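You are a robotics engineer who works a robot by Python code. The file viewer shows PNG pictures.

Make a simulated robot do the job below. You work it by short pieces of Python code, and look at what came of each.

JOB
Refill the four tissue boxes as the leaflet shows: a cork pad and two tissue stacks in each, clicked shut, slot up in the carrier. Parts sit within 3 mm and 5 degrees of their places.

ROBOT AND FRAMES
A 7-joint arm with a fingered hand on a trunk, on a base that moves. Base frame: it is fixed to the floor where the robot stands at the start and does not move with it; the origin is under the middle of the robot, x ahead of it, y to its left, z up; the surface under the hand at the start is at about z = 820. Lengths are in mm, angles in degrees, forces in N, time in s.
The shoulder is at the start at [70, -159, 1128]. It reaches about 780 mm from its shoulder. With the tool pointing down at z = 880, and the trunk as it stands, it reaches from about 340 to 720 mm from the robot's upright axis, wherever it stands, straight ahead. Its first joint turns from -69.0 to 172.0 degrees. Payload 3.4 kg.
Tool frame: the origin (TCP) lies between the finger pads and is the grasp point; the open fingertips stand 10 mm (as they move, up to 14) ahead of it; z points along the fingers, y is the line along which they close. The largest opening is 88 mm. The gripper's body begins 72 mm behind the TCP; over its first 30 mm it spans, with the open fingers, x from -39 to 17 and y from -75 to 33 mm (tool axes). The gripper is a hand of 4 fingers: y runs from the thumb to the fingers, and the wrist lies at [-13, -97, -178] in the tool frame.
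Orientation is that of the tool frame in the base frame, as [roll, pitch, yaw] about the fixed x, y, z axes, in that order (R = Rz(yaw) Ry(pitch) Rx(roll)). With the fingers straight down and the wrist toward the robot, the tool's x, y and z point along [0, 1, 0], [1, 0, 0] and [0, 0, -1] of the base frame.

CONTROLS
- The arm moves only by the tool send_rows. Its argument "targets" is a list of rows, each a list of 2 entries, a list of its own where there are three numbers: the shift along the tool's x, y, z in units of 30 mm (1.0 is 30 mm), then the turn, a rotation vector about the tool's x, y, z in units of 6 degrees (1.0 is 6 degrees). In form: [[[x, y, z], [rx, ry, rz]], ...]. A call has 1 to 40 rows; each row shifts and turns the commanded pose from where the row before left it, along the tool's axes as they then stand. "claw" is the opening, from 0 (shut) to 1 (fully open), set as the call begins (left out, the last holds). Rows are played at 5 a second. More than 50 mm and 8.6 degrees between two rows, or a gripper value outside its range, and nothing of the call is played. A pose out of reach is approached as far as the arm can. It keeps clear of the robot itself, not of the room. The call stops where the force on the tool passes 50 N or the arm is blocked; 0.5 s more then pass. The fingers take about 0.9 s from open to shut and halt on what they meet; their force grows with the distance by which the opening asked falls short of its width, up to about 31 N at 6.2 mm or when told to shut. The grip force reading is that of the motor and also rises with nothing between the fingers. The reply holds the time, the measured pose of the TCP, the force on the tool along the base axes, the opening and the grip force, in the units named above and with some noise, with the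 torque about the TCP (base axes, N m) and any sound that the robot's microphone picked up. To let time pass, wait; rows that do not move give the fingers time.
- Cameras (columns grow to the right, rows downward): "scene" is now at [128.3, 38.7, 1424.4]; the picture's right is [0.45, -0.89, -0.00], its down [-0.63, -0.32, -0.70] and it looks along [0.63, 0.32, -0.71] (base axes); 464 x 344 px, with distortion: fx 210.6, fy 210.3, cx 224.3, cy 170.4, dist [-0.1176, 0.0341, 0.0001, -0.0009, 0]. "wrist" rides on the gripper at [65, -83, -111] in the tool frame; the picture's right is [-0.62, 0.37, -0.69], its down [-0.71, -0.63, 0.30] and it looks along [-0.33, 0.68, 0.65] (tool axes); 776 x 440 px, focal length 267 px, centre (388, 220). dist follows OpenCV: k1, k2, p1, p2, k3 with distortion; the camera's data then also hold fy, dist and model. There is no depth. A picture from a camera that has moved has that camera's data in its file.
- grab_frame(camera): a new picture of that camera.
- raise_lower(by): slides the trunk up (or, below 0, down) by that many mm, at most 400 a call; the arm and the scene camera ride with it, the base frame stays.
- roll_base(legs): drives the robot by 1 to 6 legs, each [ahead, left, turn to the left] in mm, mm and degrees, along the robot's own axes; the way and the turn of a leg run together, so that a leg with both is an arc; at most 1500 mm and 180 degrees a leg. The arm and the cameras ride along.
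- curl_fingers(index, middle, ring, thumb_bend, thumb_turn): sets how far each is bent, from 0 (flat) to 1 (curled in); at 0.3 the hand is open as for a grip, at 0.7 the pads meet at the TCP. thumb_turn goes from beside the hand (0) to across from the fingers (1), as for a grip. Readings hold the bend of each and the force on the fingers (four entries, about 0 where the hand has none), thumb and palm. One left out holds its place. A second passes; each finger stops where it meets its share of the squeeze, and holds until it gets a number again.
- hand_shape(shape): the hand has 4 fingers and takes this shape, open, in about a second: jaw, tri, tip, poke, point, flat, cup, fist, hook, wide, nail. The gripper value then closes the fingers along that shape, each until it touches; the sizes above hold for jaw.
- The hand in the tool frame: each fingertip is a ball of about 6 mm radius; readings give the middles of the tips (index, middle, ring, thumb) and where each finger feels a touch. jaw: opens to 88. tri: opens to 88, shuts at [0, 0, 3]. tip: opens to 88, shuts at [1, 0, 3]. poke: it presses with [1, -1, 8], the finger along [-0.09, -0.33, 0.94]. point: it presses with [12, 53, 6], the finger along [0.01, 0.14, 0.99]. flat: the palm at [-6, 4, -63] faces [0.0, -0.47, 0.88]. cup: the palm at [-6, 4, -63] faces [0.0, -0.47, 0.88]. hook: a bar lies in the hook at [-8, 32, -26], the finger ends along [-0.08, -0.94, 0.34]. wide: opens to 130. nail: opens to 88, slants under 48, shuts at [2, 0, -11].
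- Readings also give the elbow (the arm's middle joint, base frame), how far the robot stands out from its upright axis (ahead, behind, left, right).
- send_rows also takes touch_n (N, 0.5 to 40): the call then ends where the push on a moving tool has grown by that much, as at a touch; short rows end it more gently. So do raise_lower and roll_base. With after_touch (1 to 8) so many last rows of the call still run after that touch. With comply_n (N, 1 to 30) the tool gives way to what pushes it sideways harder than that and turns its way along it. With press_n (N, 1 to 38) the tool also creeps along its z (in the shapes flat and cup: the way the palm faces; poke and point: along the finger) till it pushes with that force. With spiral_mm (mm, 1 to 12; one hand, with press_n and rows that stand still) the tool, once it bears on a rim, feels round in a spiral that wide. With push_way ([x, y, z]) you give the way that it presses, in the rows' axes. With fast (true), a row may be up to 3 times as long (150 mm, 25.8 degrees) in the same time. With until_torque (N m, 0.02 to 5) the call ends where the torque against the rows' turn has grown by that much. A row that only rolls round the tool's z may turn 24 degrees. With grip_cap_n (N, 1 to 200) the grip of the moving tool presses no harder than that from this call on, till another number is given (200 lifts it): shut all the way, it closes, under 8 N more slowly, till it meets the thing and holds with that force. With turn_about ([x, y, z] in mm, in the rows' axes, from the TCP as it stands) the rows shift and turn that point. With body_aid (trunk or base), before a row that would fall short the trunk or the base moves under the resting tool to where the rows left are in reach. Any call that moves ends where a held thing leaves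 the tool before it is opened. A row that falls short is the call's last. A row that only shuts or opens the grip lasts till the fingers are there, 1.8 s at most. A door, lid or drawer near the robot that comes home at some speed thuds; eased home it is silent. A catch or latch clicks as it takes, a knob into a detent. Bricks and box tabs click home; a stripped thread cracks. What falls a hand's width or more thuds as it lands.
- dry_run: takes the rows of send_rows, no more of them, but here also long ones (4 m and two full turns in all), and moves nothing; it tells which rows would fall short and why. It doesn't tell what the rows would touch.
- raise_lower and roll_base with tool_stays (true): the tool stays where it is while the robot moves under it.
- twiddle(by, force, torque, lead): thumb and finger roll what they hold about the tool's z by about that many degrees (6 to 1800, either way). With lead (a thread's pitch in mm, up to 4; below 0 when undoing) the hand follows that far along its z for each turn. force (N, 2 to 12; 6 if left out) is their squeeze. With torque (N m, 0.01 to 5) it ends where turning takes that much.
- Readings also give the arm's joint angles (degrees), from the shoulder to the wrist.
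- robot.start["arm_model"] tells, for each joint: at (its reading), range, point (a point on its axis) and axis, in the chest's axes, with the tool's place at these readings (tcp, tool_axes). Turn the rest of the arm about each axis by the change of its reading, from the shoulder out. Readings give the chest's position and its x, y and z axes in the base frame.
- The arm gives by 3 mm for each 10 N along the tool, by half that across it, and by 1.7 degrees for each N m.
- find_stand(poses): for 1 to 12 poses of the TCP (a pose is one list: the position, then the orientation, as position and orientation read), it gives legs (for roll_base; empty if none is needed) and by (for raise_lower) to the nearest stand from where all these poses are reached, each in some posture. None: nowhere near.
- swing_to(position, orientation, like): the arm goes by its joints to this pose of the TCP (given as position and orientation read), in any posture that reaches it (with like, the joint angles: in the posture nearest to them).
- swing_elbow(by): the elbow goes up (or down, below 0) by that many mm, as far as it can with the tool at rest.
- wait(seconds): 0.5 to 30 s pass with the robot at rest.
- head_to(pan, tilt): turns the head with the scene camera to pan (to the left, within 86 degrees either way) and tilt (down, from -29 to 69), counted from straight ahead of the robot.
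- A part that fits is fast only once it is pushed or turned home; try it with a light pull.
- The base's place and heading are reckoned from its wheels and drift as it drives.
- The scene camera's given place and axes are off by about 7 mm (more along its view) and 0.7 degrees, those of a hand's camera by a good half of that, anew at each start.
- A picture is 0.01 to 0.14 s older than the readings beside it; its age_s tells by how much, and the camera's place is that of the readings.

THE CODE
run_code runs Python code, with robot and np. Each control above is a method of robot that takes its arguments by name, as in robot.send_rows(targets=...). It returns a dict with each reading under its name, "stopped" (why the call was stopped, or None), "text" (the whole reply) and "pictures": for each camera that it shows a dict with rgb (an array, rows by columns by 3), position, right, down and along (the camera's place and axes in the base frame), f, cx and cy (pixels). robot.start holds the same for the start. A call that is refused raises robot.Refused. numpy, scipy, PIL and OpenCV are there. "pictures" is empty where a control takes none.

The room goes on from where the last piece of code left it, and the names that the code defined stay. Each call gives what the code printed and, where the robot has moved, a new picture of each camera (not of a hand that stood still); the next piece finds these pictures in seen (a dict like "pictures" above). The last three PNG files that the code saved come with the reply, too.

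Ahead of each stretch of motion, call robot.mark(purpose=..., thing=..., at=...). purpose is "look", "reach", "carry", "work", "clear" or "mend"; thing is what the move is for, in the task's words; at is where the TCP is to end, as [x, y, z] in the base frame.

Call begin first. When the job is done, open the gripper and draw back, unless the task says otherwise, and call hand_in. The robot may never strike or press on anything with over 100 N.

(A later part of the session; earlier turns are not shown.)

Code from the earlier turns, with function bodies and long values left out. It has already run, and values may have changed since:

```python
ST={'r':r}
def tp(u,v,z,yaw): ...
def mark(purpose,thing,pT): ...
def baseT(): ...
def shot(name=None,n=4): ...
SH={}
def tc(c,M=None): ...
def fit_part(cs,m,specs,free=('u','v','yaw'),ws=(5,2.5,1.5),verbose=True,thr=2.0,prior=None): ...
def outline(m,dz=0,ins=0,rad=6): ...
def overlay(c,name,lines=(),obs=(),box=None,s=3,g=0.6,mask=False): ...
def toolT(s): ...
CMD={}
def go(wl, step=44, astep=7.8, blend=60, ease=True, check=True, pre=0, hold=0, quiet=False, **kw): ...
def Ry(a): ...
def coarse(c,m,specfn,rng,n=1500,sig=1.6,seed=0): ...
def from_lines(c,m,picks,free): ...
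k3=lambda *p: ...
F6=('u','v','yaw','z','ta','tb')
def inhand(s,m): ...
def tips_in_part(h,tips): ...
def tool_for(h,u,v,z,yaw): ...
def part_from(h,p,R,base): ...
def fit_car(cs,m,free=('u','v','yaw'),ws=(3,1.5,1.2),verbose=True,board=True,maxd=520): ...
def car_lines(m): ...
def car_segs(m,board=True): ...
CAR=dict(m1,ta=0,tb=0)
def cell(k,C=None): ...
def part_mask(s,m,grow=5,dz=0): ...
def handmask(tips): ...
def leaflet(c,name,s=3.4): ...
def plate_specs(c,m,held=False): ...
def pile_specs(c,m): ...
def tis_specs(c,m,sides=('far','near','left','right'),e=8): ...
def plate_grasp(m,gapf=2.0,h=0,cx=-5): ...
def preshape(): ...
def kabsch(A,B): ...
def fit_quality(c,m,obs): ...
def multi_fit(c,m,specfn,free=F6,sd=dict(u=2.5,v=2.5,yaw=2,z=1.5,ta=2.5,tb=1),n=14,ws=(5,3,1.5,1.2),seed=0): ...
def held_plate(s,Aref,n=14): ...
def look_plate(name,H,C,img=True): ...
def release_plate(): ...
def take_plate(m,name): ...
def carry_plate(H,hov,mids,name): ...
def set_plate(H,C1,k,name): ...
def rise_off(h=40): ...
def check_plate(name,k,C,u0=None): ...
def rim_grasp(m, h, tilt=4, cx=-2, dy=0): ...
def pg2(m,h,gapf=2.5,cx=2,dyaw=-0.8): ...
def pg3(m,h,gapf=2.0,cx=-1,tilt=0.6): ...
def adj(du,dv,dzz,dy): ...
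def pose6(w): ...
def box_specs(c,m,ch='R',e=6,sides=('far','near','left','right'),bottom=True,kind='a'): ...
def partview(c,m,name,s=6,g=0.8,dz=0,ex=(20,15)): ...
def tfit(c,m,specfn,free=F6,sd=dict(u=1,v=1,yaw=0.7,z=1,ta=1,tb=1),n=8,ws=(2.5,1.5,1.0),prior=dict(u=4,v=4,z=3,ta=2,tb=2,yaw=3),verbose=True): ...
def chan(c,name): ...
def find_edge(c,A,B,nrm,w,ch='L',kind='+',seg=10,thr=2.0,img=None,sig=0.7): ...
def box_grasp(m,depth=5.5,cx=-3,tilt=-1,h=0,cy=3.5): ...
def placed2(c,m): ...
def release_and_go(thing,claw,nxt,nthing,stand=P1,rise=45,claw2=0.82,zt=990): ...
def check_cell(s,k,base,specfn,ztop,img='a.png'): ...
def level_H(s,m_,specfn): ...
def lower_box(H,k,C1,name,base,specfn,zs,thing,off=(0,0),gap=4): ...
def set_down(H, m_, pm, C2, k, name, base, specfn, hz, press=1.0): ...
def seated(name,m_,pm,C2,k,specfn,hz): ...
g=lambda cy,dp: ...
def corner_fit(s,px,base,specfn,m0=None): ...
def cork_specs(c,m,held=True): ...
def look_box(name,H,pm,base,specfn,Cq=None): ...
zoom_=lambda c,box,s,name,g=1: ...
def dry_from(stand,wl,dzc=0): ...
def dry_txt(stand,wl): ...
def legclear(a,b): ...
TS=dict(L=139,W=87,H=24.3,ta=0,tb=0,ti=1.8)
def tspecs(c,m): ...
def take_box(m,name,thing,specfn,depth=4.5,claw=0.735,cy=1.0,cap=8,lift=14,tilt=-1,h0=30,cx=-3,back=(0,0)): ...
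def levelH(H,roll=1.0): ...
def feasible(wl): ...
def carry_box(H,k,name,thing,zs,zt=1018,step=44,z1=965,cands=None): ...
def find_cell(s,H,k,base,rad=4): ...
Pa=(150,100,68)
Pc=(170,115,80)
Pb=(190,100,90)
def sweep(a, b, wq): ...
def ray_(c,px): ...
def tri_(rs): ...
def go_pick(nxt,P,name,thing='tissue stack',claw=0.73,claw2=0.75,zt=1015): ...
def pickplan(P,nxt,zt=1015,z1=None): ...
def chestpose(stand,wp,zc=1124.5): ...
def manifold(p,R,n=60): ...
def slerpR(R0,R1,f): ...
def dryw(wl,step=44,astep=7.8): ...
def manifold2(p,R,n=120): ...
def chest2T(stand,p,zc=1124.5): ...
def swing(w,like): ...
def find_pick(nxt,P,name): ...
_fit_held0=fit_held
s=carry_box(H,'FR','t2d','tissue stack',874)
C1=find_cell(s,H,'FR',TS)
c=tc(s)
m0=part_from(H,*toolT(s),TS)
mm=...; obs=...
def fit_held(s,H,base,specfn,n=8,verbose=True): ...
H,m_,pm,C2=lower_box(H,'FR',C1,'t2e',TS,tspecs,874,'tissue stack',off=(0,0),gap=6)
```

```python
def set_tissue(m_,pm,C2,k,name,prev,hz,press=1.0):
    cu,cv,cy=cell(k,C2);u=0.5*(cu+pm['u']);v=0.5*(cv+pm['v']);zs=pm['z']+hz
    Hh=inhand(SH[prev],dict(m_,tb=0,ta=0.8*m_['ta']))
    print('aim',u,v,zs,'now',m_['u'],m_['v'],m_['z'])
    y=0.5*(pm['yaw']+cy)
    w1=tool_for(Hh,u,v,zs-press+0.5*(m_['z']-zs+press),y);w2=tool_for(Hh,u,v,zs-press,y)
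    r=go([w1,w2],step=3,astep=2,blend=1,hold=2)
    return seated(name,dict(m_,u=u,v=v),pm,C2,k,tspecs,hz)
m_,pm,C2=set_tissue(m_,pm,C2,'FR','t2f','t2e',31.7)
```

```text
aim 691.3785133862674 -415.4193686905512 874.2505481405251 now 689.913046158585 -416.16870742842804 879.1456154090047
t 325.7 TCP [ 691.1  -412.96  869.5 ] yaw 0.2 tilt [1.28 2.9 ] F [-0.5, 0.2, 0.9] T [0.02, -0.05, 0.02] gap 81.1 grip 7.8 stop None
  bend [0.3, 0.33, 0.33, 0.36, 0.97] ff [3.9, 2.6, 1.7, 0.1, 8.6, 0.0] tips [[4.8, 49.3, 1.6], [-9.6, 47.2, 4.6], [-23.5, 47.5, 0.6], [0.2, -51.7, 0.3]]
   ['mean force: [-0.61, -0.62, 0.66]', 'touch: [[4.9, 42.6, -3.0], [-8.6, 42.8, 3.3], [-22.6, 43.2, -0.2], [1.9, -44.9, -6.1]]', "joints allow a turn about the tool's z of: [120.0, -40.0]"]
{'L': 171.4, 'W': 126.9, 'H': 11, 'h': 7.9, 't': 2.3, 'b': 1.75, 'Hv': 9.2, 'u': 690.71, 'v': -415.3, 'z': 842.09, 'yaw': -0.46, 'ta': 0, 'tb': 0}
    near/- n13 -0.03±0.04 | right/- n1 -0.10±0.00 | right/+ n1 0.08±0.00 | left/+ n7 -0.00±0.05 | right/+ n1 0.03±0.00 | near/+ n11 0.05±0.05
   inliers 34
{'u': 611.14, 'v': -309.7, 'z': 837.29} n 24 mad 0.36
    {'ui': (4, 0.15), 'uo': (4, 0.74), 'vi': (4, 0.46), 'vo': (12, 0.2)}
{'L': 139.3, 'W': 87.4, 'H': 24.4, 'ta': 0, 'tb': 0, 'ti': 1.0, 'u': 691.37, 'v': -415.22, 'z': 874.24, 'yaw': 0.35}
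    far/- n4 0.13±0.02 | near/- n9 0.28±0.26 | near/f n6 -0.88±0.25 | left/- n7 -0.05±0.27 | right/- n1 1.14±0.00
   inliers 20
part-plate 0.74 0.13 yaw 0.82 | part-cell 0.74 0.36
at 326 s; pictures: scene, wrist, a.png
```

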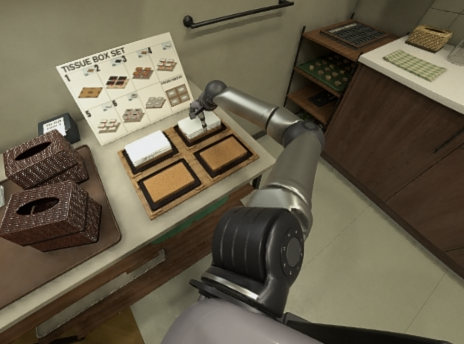

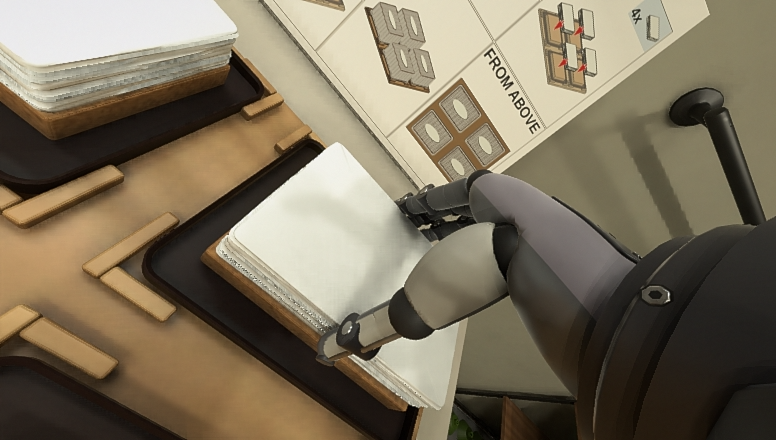

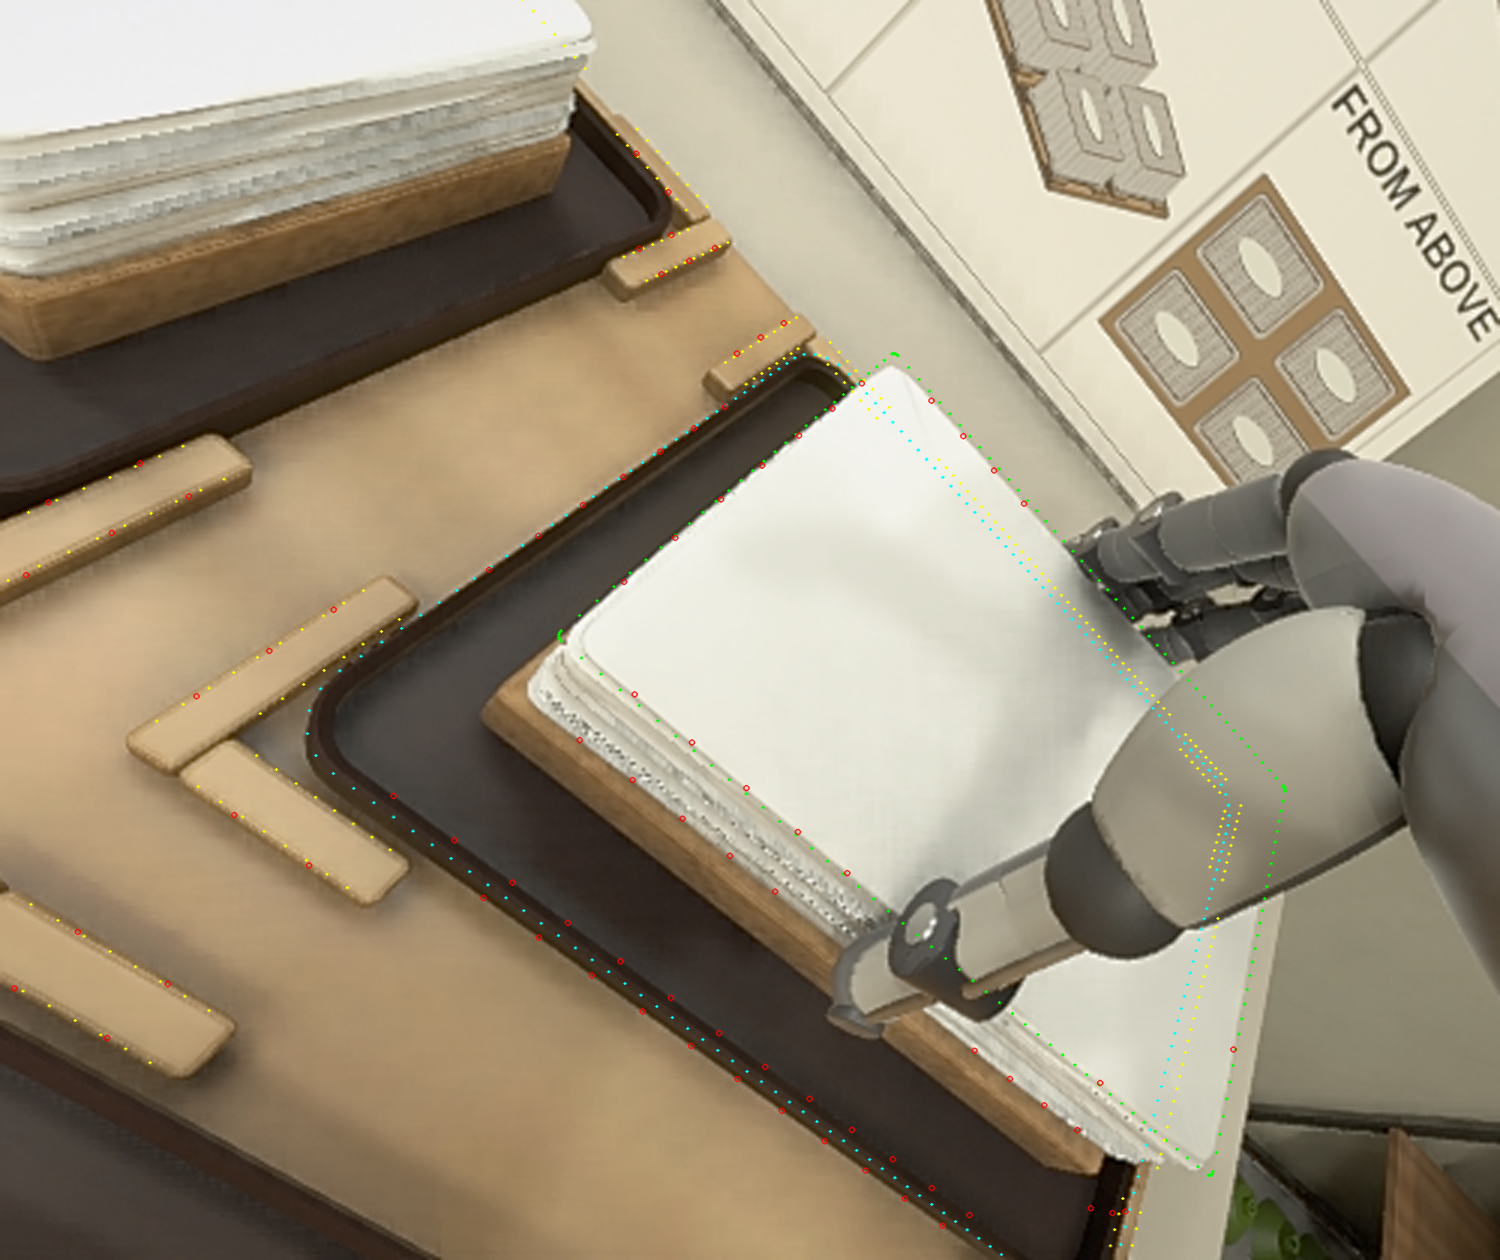

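```python
def next_pick(nxt,name,thing='tissue stack',claw=0.73,claw2=0.75,zt=1015,cands=(Pa,Pc,Pb),rise=45,nthing='tissue stack',k=None,ztop=874):
    p0=CMD['p'].copy();R0=CMD['R']
    mark('clear',thing,p0+[0,0,rise])
    r=go([(p0+[0,0,rise],R0)],step=22,pre=1,claw=claw)
    s=shot(name+'_');
    if k: check_cell(s,k,TS,tspecs,ztop,img='c.png')
    for P in cands:
        wl,ext=pickplan(P,nxt,zt);ok,t=feasible(wl+ext)
        if ok and legclear(baseT(),P)>=10: break
        print(P,t[:150])
    else: raise RuntimeError('no stand')
    mark('reach',nthing,tp(*nxt)[0])
    r=go(wl,claw=claw2,blend=70);print(P,r['joint angles'])
    s=shot(name+'0')
    return P
CAR.update(u=C2['u'],v=C2['v'])
nxt=(687,538,896.6,89)
P=next_pick(nxt,'t3',k='FR')
m=find_pick(nxt,P,'t3a')
```

```text
t 328.3 TCP [ 691.04 -413.57  913.7 ] yaw 0.3 tilt [1.08 3.01] F [0.5, 0.2, 0.6] T [0.02, 0.0, -0.05] gap 93.2 grip 0.1 stop None
  bend [0.29, 0.28, 0.28, 0.38, 0.97] ff [0.0, 0.0, 0.0, 0.1, 0.0, 0.1] tips [[5.1, 49.9, 2.4], [-8.7, 53.1, 0.9], [-23.6, 53.6, -2.3], [0.2, -53.0, -1.0]]
   ["joints allow a turn about the tool's z of: [130.0, -40.0]"]
{'L': 139.3, 'W': 87.4, 'H': 24.4, 'ta': 0, 'tb': 0, 'ti': 1.0, 'u': 690.91, 'v': -416.14, 'z': 874, 'yaw': 0.33}
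    far/- n11 0.35±0.07 | near/- n10 0.01±0.36 | near/f n7 -1.39±0.46 | left/- n7 -0.05±0.21 | right/- n1 1.18±0.00
   inliers 27
{'L': 171.4, 'W': 126.9, 'H': 11, 'h': 7.9, 't': 2.3, 'b': 1.75, 'Hv': 9.2, 'u': 692.0, 'v': -416.13, 'z': 842, 'yaw': -0.52, 'ta': 0, 'tb': 0}
    near/- n15 -0.05±0.04 | right/- n1 0.81±0.00 | right/+ n1 0.90±0.00 | left/+ n7 -0.04±0.03 | right/+ n1 0.89±0.00 | near/+ n11 0.07±0.04
   inliers 33
offset from plate -1.0892606176004165 -0.014553704335185103 0.852995460109522
t 331.1 TCP [ 734.52 -111.33 1012.8 ] yaw 50.9 tilt [-0.13 -0.16] F [-0.4, -0.1, -0.1] T [0.0, -0.01, 0.04] gap 96.7 grip 0.1 stop None
  bend [0.28, 0.27, 0.26, 0.12, 0.97] ff [0.0, 0.0, 0.1, 0.1, 0.0, 0.0] tips [[5.0, 51.7, 0.4], [-9.0, 55.0, 0.0], [-24.1, 54.8, -3.2], [-0.4, -54.2, -2.6]]
   ["joints allow a turn about the tool's z of: [130.0, -30.0]"]
(150, 100, 68) [120.2, 55.6, 53.3, 66.3, -58.3, -51.8, -20.7]
base [148.92  99.41  67.2 ] stop None
t 333.6 TCP [ 692.92  536.21 1012.1 ] yaw 88.2 tilt [ 0.09 -0.2 ] F [0.0, -0.6, -0.1] T [-0.01, 0.03, -0.01] gap 96.7 grip 0.0 stop None
{'L': 139.3, 'W': 87.4, 'H': 24.4, 'ta': 0, 'tb': 0, 'ti': 1.0, 'u': 684.76, 'v': 541.76, 'z': 896.6, 'yaw': 89.06}
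    far/- n12 0.09±0.38 | near/- n7 0.37±0.48 | near/f n10 -0.27±0.63 | left/- n7 -0.08±0.20 | right/- n1 0.08±0.00
   inliers 29
at 334 s; pictures: scene, wrist, a.png
```

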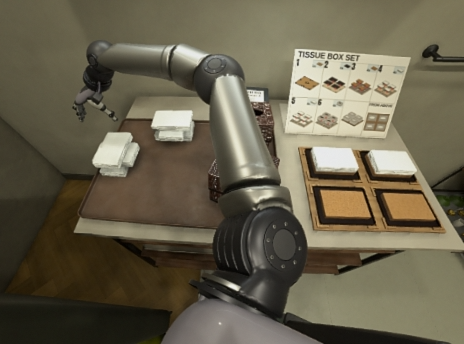

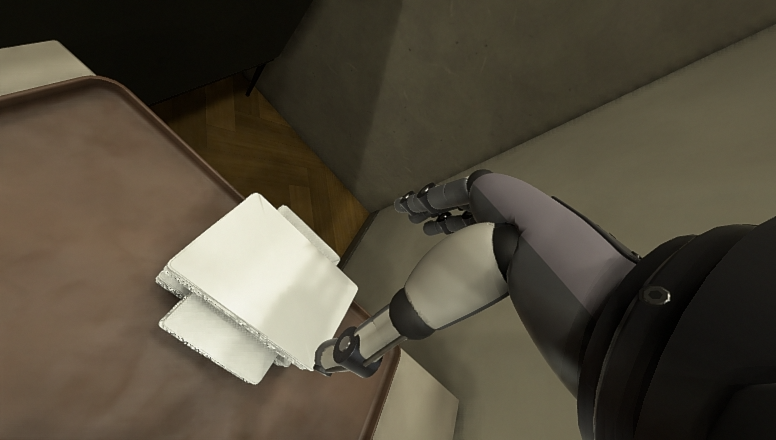

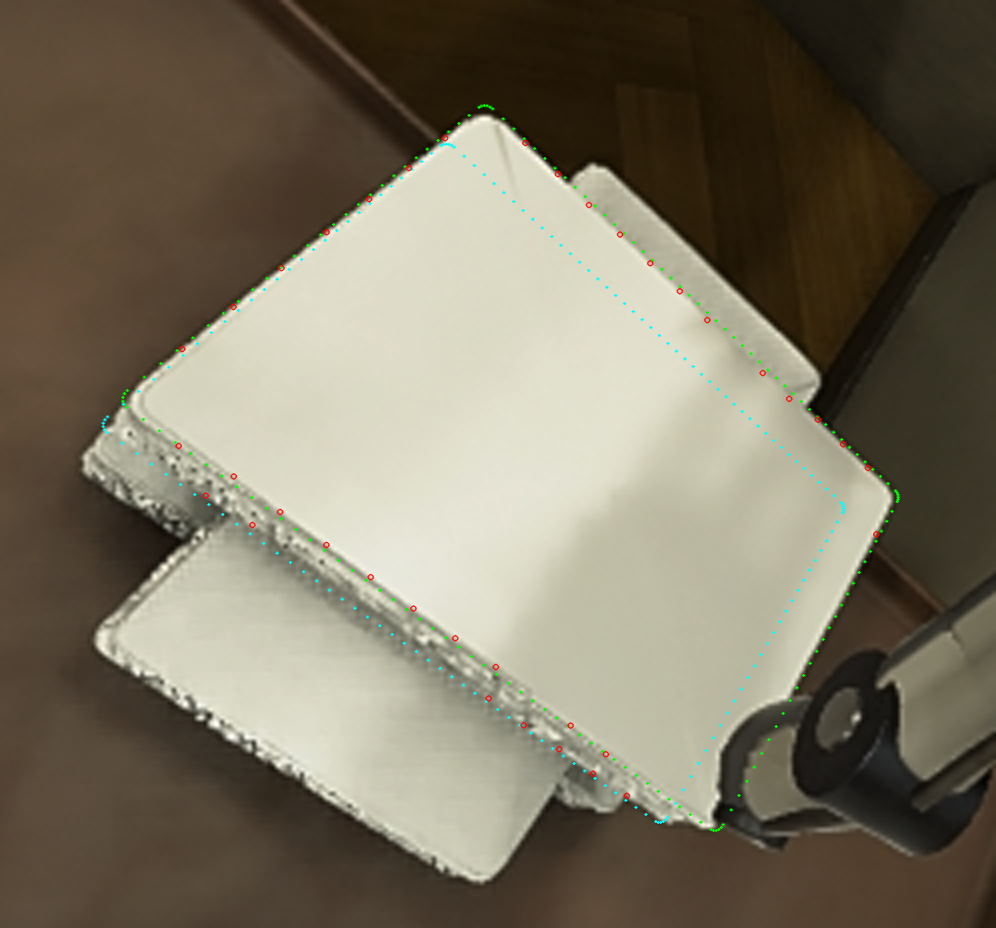

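```python
H,m_=take_box(m,'t3','tissue stack',tspecs,depth=6.5,claw=0.75,cy=-0.3,cx=-2)
```

```text
t 335.8 TCP [684.57 541.24 891.6 ] yaw 89.0 tilt [-0.08  0.9 ] F [-0.5, -0.6, 0.1] T [0.0, 0.02, 0.01] gap 101.3 grip 0.0 stop None
  bend [0.28, 0.27, 0.26, 0.12, 0.97] ff [0.0, 0.0, 0.0, 0.0, 0.0, 0.0] tips [[5.6, 54.6, -1.7], [-9.0, 55.0, 0.0], [-24.1, 54.8, -3.2], [-0.4, -54.2, -2.6]]
   ["joints allow a turn about the tool's z of: [10.0, -40.0]"]
{'L': 139.3, 'W': 87.4, 'H': 24.4, 'ta': 0, 'tb': 0, 'ti': 1.0, 'u': 684.49, 'v': 541.5, 'z': 898.26, 'yaw': 89.09}
    far/- n4 -0.15±0.01 | near/- n9 0.67±0.78 | near/f n8 -1.76±0.82 | left/- n7 -0.08±0.23 | right/- n2 0.45±0.01
   inliers 18
[[ 55.14   7.12  -4.35]
 [ 55.53  -7.48  -6.08]
 [ 55.26 -22.59  -2.91]
 [-53.68   1.31  -4.9 ]]
t 337.4 TCP [684.24 542.68 891.7 ] yaw 89.0 tilt [-0.08  0.9 ] F [0.0, -0.7, 1.9] T [-0.05, 0.0, -0.02] gap 88.6 grip 8.2 stop None
  bend [0.31, 0.32, 0.32, 0.28, 0.97] ff [4.5, 2.3, 1.4, 0.0, 8.8, 0.0] tips [[5.0, 50.1, 1.7], [-9.6, 48.0, 3.4], [-22.9, 48.7, 0.0], [-0.3, -50.7, 1.5]]
   ['mean force: [0.26, -0.16, 1.02]', 'touch: [[6.2, 43.8, -5.2], [-8.4, 43.7, 3.0], [-23.8, 44.1, 0.0], [0.6, -43.9, -5.7]]', "joints allow a turn about the tool's z of: [10.0, -40.0]"]
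t 338.5 TCP [682.44 543.29 903.7 ] yaw 89.1 tilt [-0.09  0.9 ] F [0.6, -0.1, -0.5] T [0.03, -0.02, 0.01] gap 88.3 grip 7.9 stop None
  bend [0.31, 0.32, 0.32, 0.29, 0.97] ff [4.5, 2.5, 1.3, 0.1, 8.2, 0.0] tips [[5.0, 50.1, 1.7], [-9.6, 48.0, 3.4], [-22.9, 48.7, 0.0], [-0.3, -50.7, 1.5]]
   ['mean force: [-0.3, -0.34, -0.22]', 'touch: [[6.0, 44.3, -4.7], [-8.5, 44.2, 3.5], [-23.0, 43.9, -0.3], [1.7, -43.3, -6.3]]', "joints allow a turn about the tool's z of: [130.0, -40.0]"]
{'L': 139.3, 'W': 87.4, 'H': 24.4, 'ta': -1.17, 'tb': -1.66, 'ti': 1.0, 'u': 684.07, 'v': 543.53, 'z': 909.38, 'yaw': 88.25}
    far/- n4 -0.05±0.19 | near/- n8 0.17±0.92 | near/f n7 -0.16±0.76 | left/- n7 -0.04±0.26 | right/- n2 0.11±0.21
[-1.43  1.46 -4.77] [-0.83 -1.28  0.83] [[ 48.44   7.29  -7.02]
 [ 46.53  -7.3   -9.02]
 [ 47.47 -20.66  -5.93]
 [-52.26   0.5   -5.5 ]]
at 339 s; pictures: scene, wrist, a.png
```

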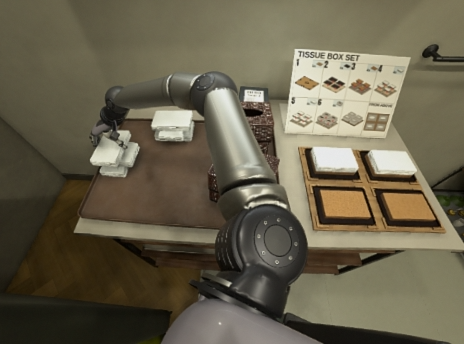

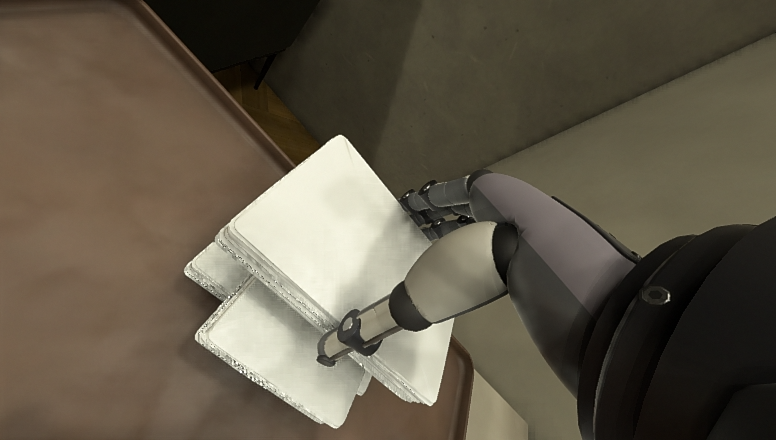

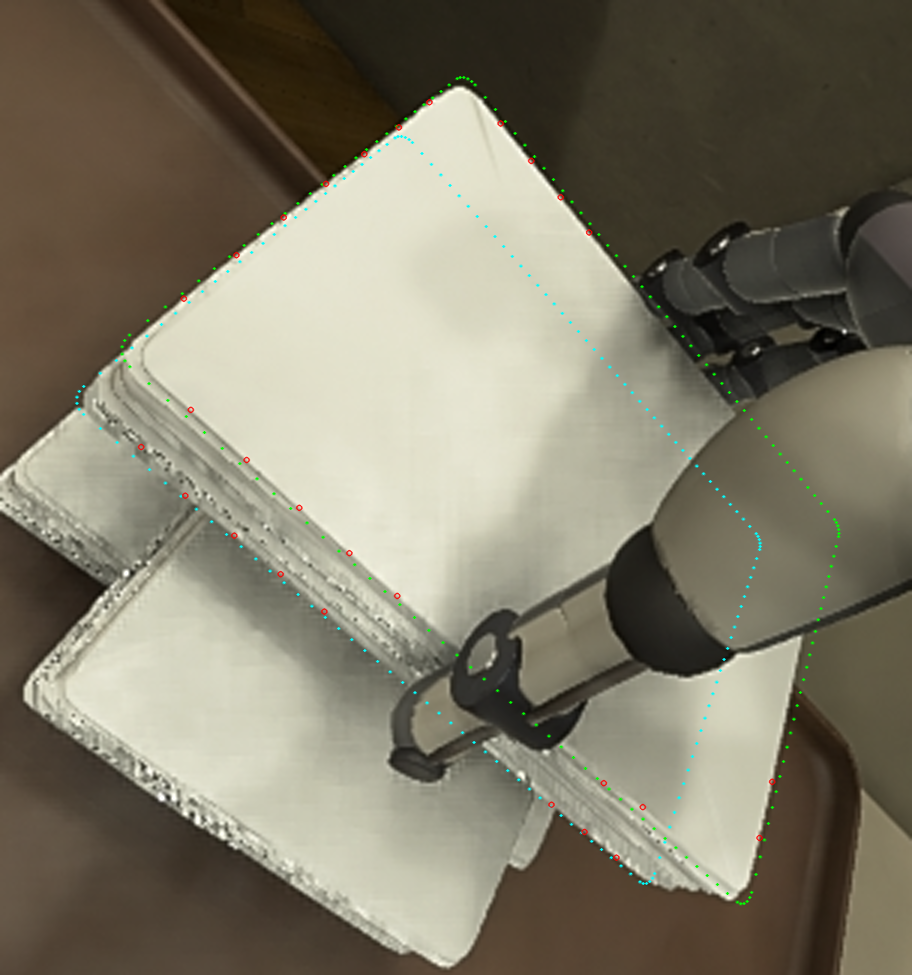

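```python
H=levelH(H)
s=carry_box(H,'NL','t3d','tissue stack',874)
print(s['r']['joint angles'])
C1=find_cell(s,H,'NL',TS)
m_,obs,c=fit_held(s,H,TS,tspecs);print(inhand(s,m_)[0])
```

```text
(30, -130, 30) [ 591.18  344.31 1013.2 ] 37.58722550516485
t 341.0 TCP [ 591.69  342.81 1012.2 ] yaw 37.5 tilt [1.17 1.27] F [0.3, -0.3, 0.0] T [0.01, 0.0, -0.02] gap 88.3 grip 8.0 stop None
  bend [0.31, 0.32, 0.32, 0.29, 0.97] ff [4.3, 2.5, 1.2, 0.0, 8.0, 0.0] tips [[5.0, 50.1, 1.7], [-9.6, 48.0, 3.4], [-22.9, 48.7, 0.0], [-0.3, -50.7, 1.5]]
   ['touch: [[6.0, 43.7, -4.7], [-8.9, 43.7, 2.8], [-22.6, 44.2, -0.2], [0.8, -43.8, -6.5]]', "joints allow a turn about the tool's z of: [210.0, -230.0]"]
base [  31.1  -132.55   30.3 ] stop None
t 343.5 TCP [ 529.27 -204.98 1012.  ] yaw 0.3 tilt [ 1.4  -0.09] F [0.2, -0.4, -0.3] T [0.02, 0.0, -0.02] gap 88.0 grip 7.8 stop None
   ['touch: [[6.1, 44.2, -4.0], [-8.9, 44.9, 3.2], [-22.8, 44.9, -0.5], [1.0, -42.0, -5.6]]']
[4.0, 2.6, 1.1, 0.0, 7.8, 0.0] [[4.5, 51.3, 2.1], [-9.4, 48.8, 2.9], [-22.6, 49.0, 0.3], [0.6, -49.7, 1.5]] [0.29, 0.31, 0.31, 0.3, 0.97]
[150.6, 99.0, 47.6, 136.6, -118.6, -93.5, 64.8]
carrier 25 614.24 -307.11 -0.28
{'L': 139.3, 'W': 87.4, 'H': 24.4, 'ta': -1.97, 'tb': -1.91, 'ti': 1.0, 'u': 531.18, 'v': -205.34, 'z': 1017.25, 'yaw': -0.32}
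    far/- n4 -0.05±0.21 | near/- n9 -0.04±0.32 | near/f n9 -0.12±0.64 | left/- n7 -0.03±0.18 | right/- n2 0.04±0.18
[-1.28  2.09 -4.39]
at 343 s; pictures: scene, wrist, b.png
```

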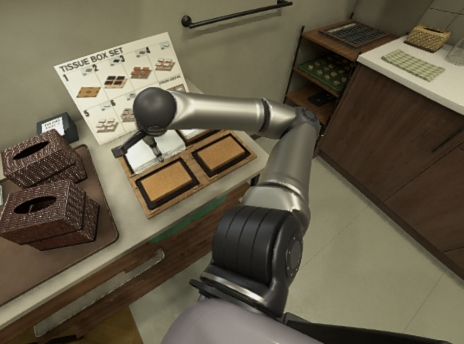

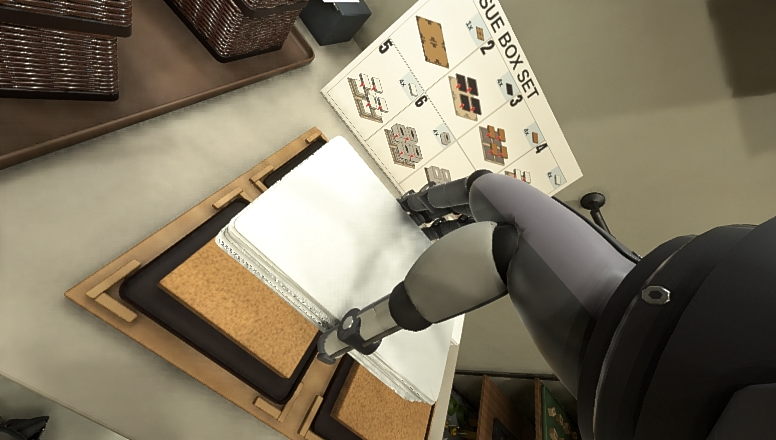

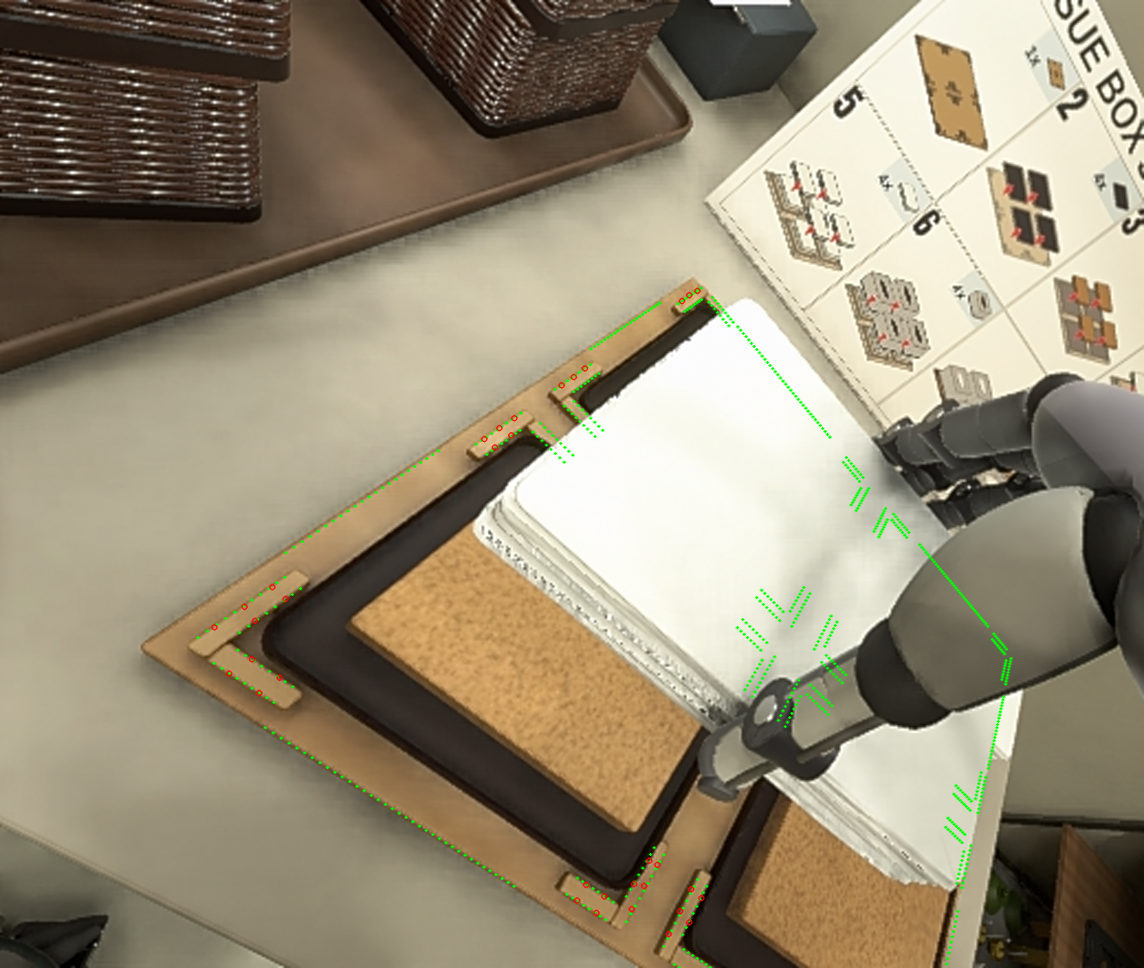

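```python
H=inhand(s,dict(m_,tb=m_['tb']+1.2,ta=0.8*m_['ta'],yaw=m_['yaw']+0.4))
CAR.update(u=C1['u'],v=C1['v'],yaw=C1['yaw'])
H,m_,pm,C2=lower_box(H,'NL',C1,'t3e',TS,tspecs,874,'tissue stack',off=(0,-0.2),gap=5)
print(H[0],cell('NL',C2),ST['r']['elbow'],ST['r']['joint angles'])
```

```text
t 346.1 TCP [ 533.14 -201.18  872.6 ] yaw -0.1 tilt [0.6 1.4] F [-0.8, 0.8, -0.4] T [0.03, -0.02, 0.01] gap 87.2 grip 7.9 stop None
  bend [0.31, 0.31, 0.32, 0.26, 0.98] ff [4.3, 2.6, 1.3, 0.0, 8.1, 0.0] tips [[5.2, 49.1, 1.6], [-8.9, 48.3, 4.6], [-22.6, 49.0, 0.3], [-1.5, -50.9, 1.1]]
   ['touch: [[6.2, 44.2, -3.9], [-9.2, 44.5, 3.2], [-23.2, 44.1, 0.2], [-0.6, -43.4, -5.1]]', "joints allow a turn about the tool's z of: [100.0, -230.0]"]
{'L': 139.3, 'W': 87.4, 'H': 24.4, 'ta': -1.02, 'tb': -1.56, 'ti': 1.0, 'u': 533.49, 'v': -202.98, 'z': 877.64, 'yaw': -0.2}
    far/- n4 -0.03±0.17 | near/- n8 0.06±0.32 | near/f n9 -0.08±0.58 | left/- n7 -0.03±0.16 | right/- n2 0.03±0.17
{'u': 613.03, 'v': -307.89, 'z': 836.46} n 28 mad 0.17
    {'ui': (4, 0.11), 'uo': (2, 0.53), 'vi': (10, -0.32), 'vo': (12, -0.11)}
{'L': 171.4, 'W': 126.9, 'H': 11, 'h': 7.9, 't': 2.3, 'b': 1.75, 'Hv': 9.2, 'u': 533.29, 'v': -202.76, 'z': 842.41, 'yaw': -0.46, 'ta': 0, 'tb': 0}
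    near/- n13 -0.06±0.06 | right/- n1 -0.06±0.00 | right/+ n1 0.03±0.00 | left/+ n7 0.02±0.07 | right/+ n1 0.06±0.00 | near/+ n11 0.07±0.04
   inliers 34
[-1.91  1.57 -4.48] (np.float64(533.2305854631358), np.float64(-202.22018435983028), -0.28414276594858423) [418.3, -379.6, 1074.6] [137.5, 102.1, 29.5, 134.8, -142.0, -73.3, 75.3]
at 346 s; pictures: scene, wrist, a.png
```

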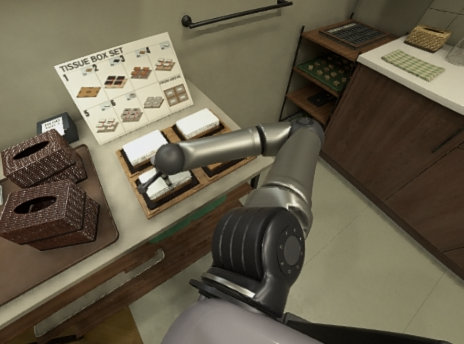

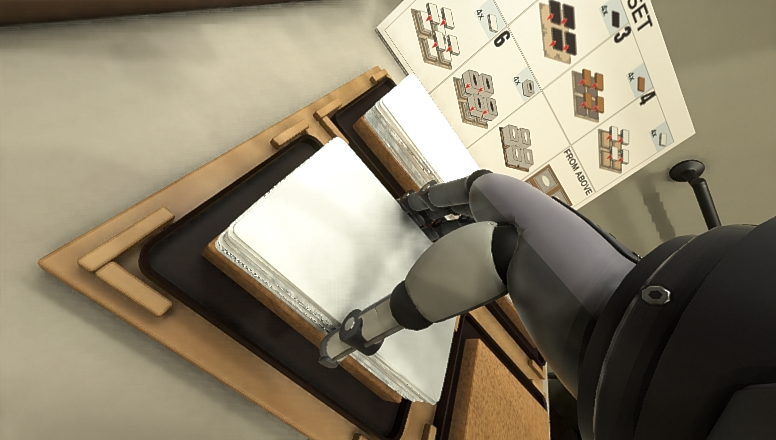

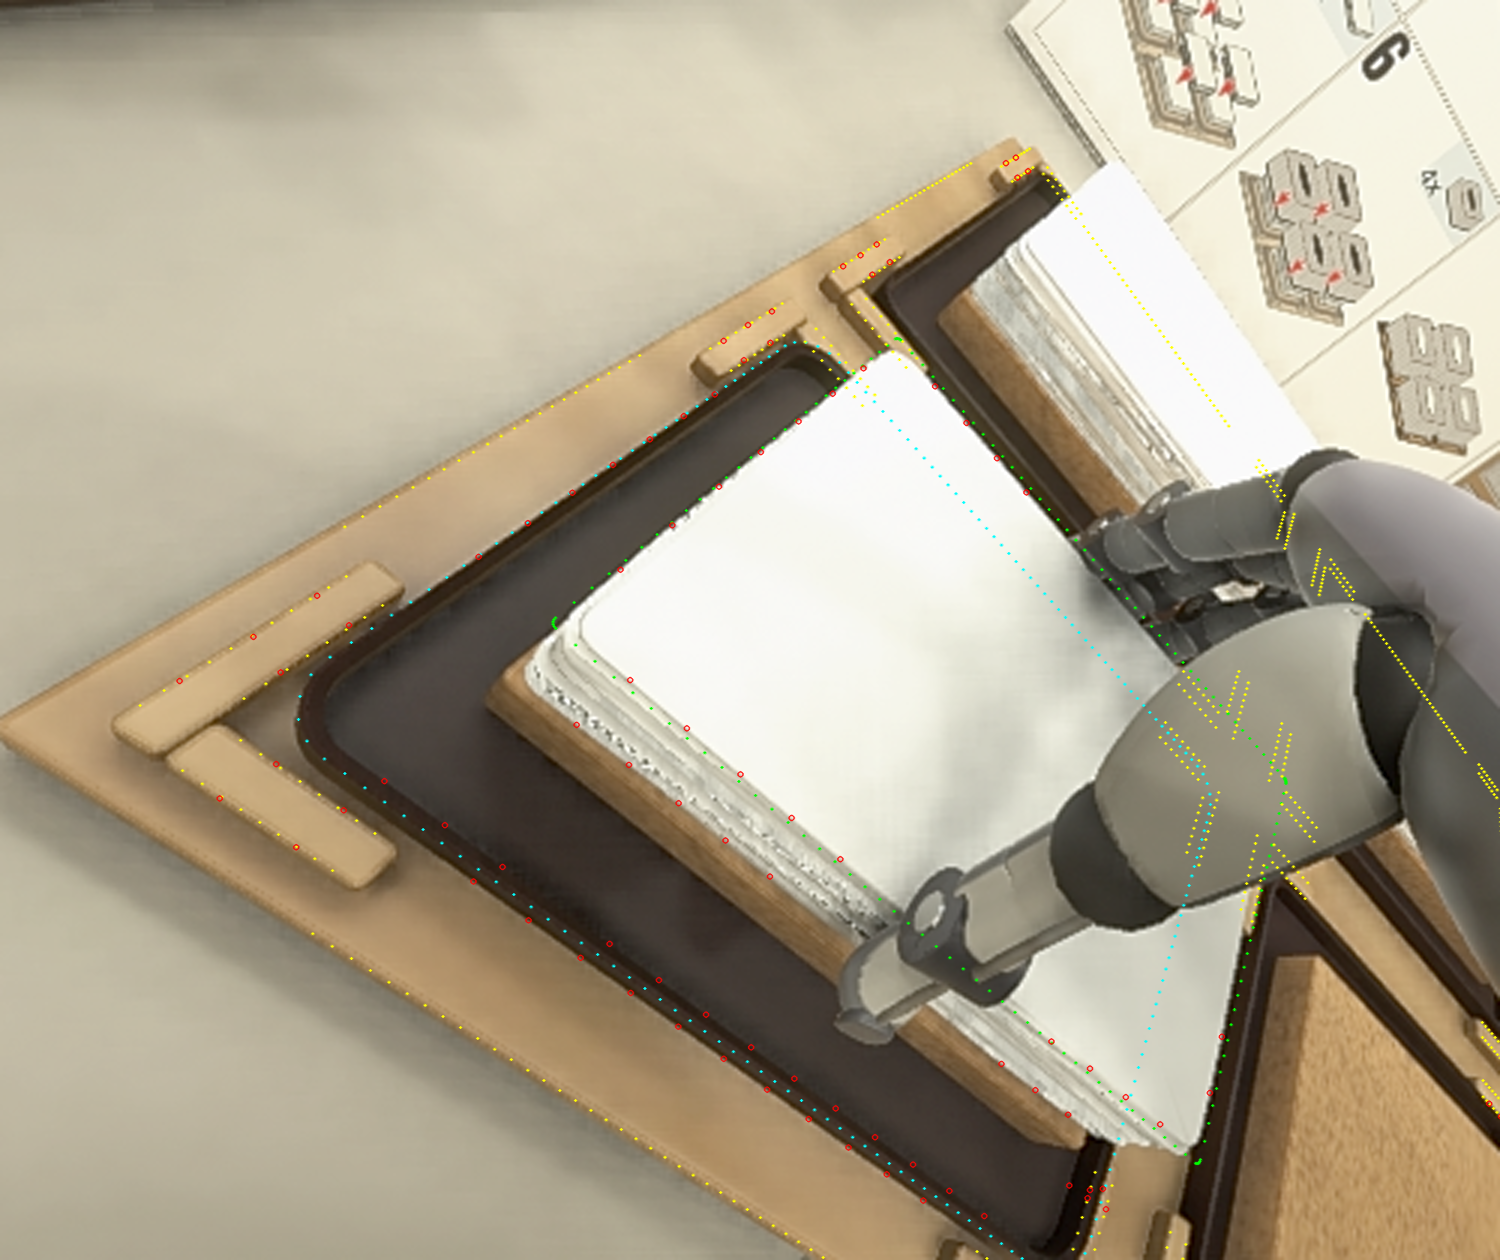

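```python
m_,pm,C2=set_tissue(m_,pm,C2,'NL','t3f','t3e',31.7)
```

```text
aim 533.2596627620458 -202.49084190550957 874.113867083418 now 533.4935809894802 -202.98056145271028 877.6379907711153
t 347.3 TCP [ 532.19 -201.23  869.7 ] yaw -0.1 tilt [0.7 2.1] F [-0.4, -1.2, 1.0] T [-0.03, -0.04, -0.02] gap 88.2 grip 7.8 stop None
  bend [0.31, 0.32, 0.32, 0.33, 0.97] ff [4.2, 2.4, 1.4, 0.0, 8.3, 0.0] tips [[5.2, 49.1, 1.6], [-9.2, 48.3, 2.9], [-23.7, 47.9, -0.4], [0.3, -50.3, 0.8]]
   ['mean force: [-0.07, 0.11, 0.6]', 'touch: [[6.2, 43.9, -3.8], [-8.3, 43.5, 2.2], [-22.8, 44.6, -0.1], [0.7, -43.7, -6.1]]', "joints allow a turn about the tool's z of: [100.0, -230.0]"]
{'L': 171.4, 'W': 126.9, 'H': 11, 'h': 7.9, 't': 2.3, 'b': 1.75, 'Hv': 9.2, 'u': 533.98, 'v': -201.6, 'z': 842.62, 'yaw': -0.38, 'ta': 0, 'tb': 0}
    near/- n10 -0.04±0.02 | right/- n1 -0.04±0.00 | right/+ n1 0.06±0.00 | left/+ n7 0.01±0.03 | near/+ n11 0.03±0.02
   inliers 30
{'u': 613.36, 'v': -307.04, 'z': 837.61} n 20 mad 0.09
    {'ui': (3, -0.04), 'uo': (2, 0.01), 'vi': (4, -0.37), 'vo': (11, 0.03)}
{'L': 139.3, 'W': 87.4, 'H': 24.4, 'ta': 0, 'tb': 0, 'ti': 1.0, 'u': 534.72, 'v': -200.94, 'z': 874.67, 'yaw': -0.65}
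    far/- n4 0.21±0.06 | near/- n9 0.16±0.36 | near/f n9 -1.50±0.69 | left/- n7 -0.05±0.25 | right/- n2 0.92±0.01
   inliers 19
part-plate 0.81 0.69 yaw -0.26 | part-cell 1.16 0.43
at 347 s; pictures: scene, wrist, a.png
```

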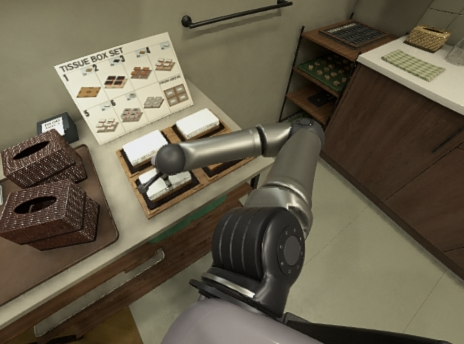

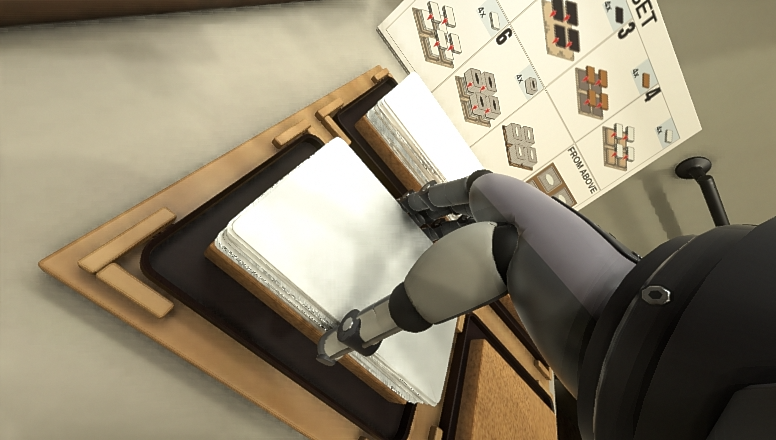

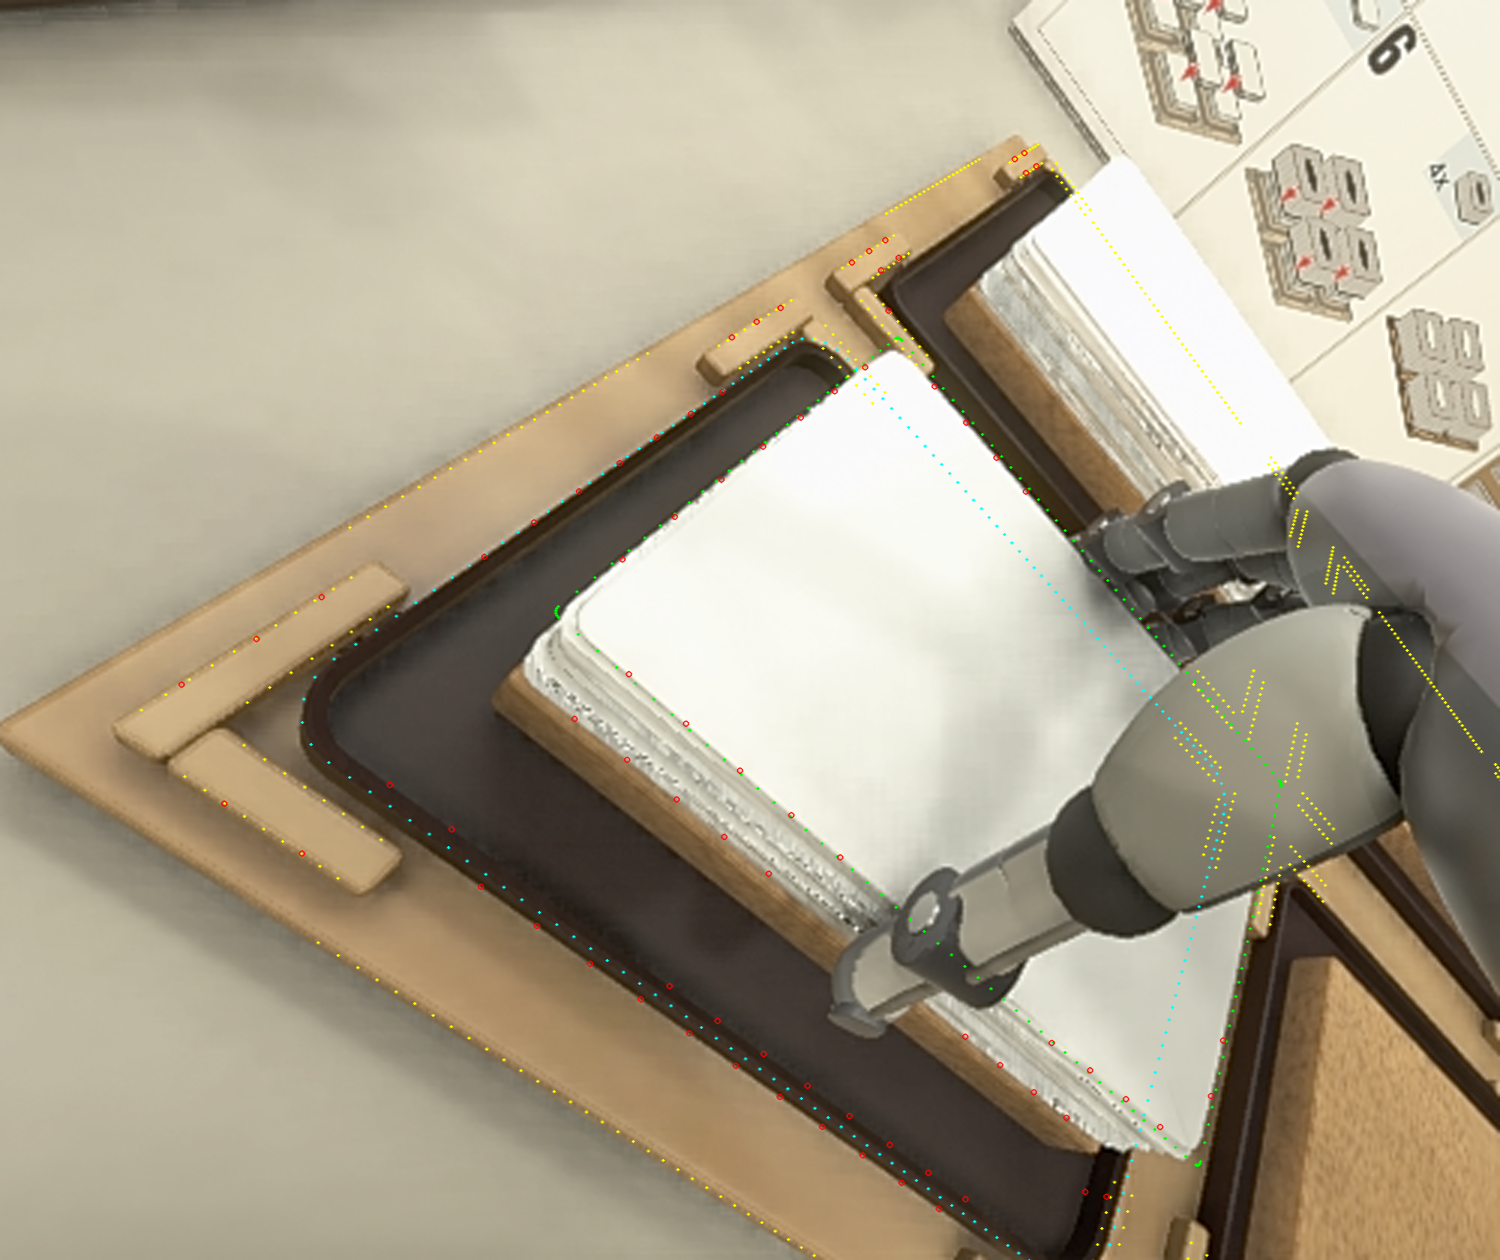

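```python
CAR.update(u=C2['u'],v=C2['v'])
nxt=(832,362,896.6,0)
P=next_pick(nxt,'t4',k='NL')
m=find_pick(nxt,P,'t4a')
```

```text
t 349.4 TCP [ 532.66 -201.78  915.2 ] yaw -0.1 tilt [0.6 2.1] F [0.2, -0.1, -0.8] T [0.0, -0.04, 0.0] gap 94.6 grip 0.1 stop None
  bend [0.29, 0.28, 0.27, 0.38, 0.97] ff [0.1, 0.1, 0.0, 0.1, 0.0, 0.0] tips [[5.4, 53.3, -0.6], [-8.8, 53.6, -0.3], [-23.8, 53.7, -0.7], [-0.5, -53.7, 0.1]]
   ["joints allow a turn about the tool's z of: [100.0, -230.0]"]
{'L': 139.3, 'W': 87.4, 'H': 24.4, 'ta': 0, 'tb': 0, 'ti': 1.0, 'u': 534.11, 'v': -202.45, 'z': 874, 'yaw': -0.47}
    far/- n11 0.28±0.08 | near/- n9 0.03±0.35 | near/f n8 -1.32±0.50 | left/- n7 0.00±0.21
   inliers 27
{'L': 171.4, 'W': 126.9, 'H': 11, 'h': 7.9, 't': 2.3, 'b': 1.75, 'Hv': 9.2, 'u': 533.14, 'v': -203.12, 'z': 842, 'yaw': -0.42, 'ta': 0, 'tb': 0}
    near/- n14 -0.05±0.04 | right/- n1 0.75±0.00 | right/+ n1 0.70±0.00 | left/+ n7 -0.04±0.04 | right/+ n1 0.70±0.00 | near/+ n11 0.06±0.04
   inliers 32
offset from plate 0.9742657198754614 0.672722527970393 -0.0511398655554508
t 352.5 TCP [ 730.34 -344.6  1015.2 ] yaw -37.8 tilt [0.31 0.4 ] F [-0.1, 0.3, 0.6] T [-0.03, 0.02, 0.02] gap 97.8 grip 0.0 stop None
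  bend [0.28, 0.27, 0.27, 0.17, 0.97] ff [0.0, 0.0, 0.0, 0.0, 0.0, 0.0] tips [[5.3, 53.3, -1.5], [-8.9, 55.0, 1.3], [-23.1, 55.0, -1.5], [-0.4, -54.7, -0.9]]
   ["joints allow a turn about the tool's z of: [60.0, -100.0]"]
(150, 100, 68) [136.7, 72.4, 42.6, 77.4, -111.9, -77.0, 71.5]
base [152.65 105.33  68.1 ] stop None
t 355.1 TCP [ 834.21  361.38 1015.5 ] yaw -0.1 tilt [0.  0.3] F [-0.3, 0.2, 0.5] T [0.02, 0.0, 0.01] gap 97.8 grip 0.0 stop None
{'L': 139.3, 'W': 87.4, 'H': 24.4, 'ta': 0, 'tb': 0, 'ti': 1.0, 'u': 833.29, 'v': 362.71, 'z': 896.6, 'yaw': 1.08}
    far/- n13 -0.03±0.14 | near/- n7 0.69±0.69 | near/f n13 -0.11±0.72 | left/- n7 -0.02±0.28
   inliers 30
at 355 s; pictures: scene, wrist, a.png
```

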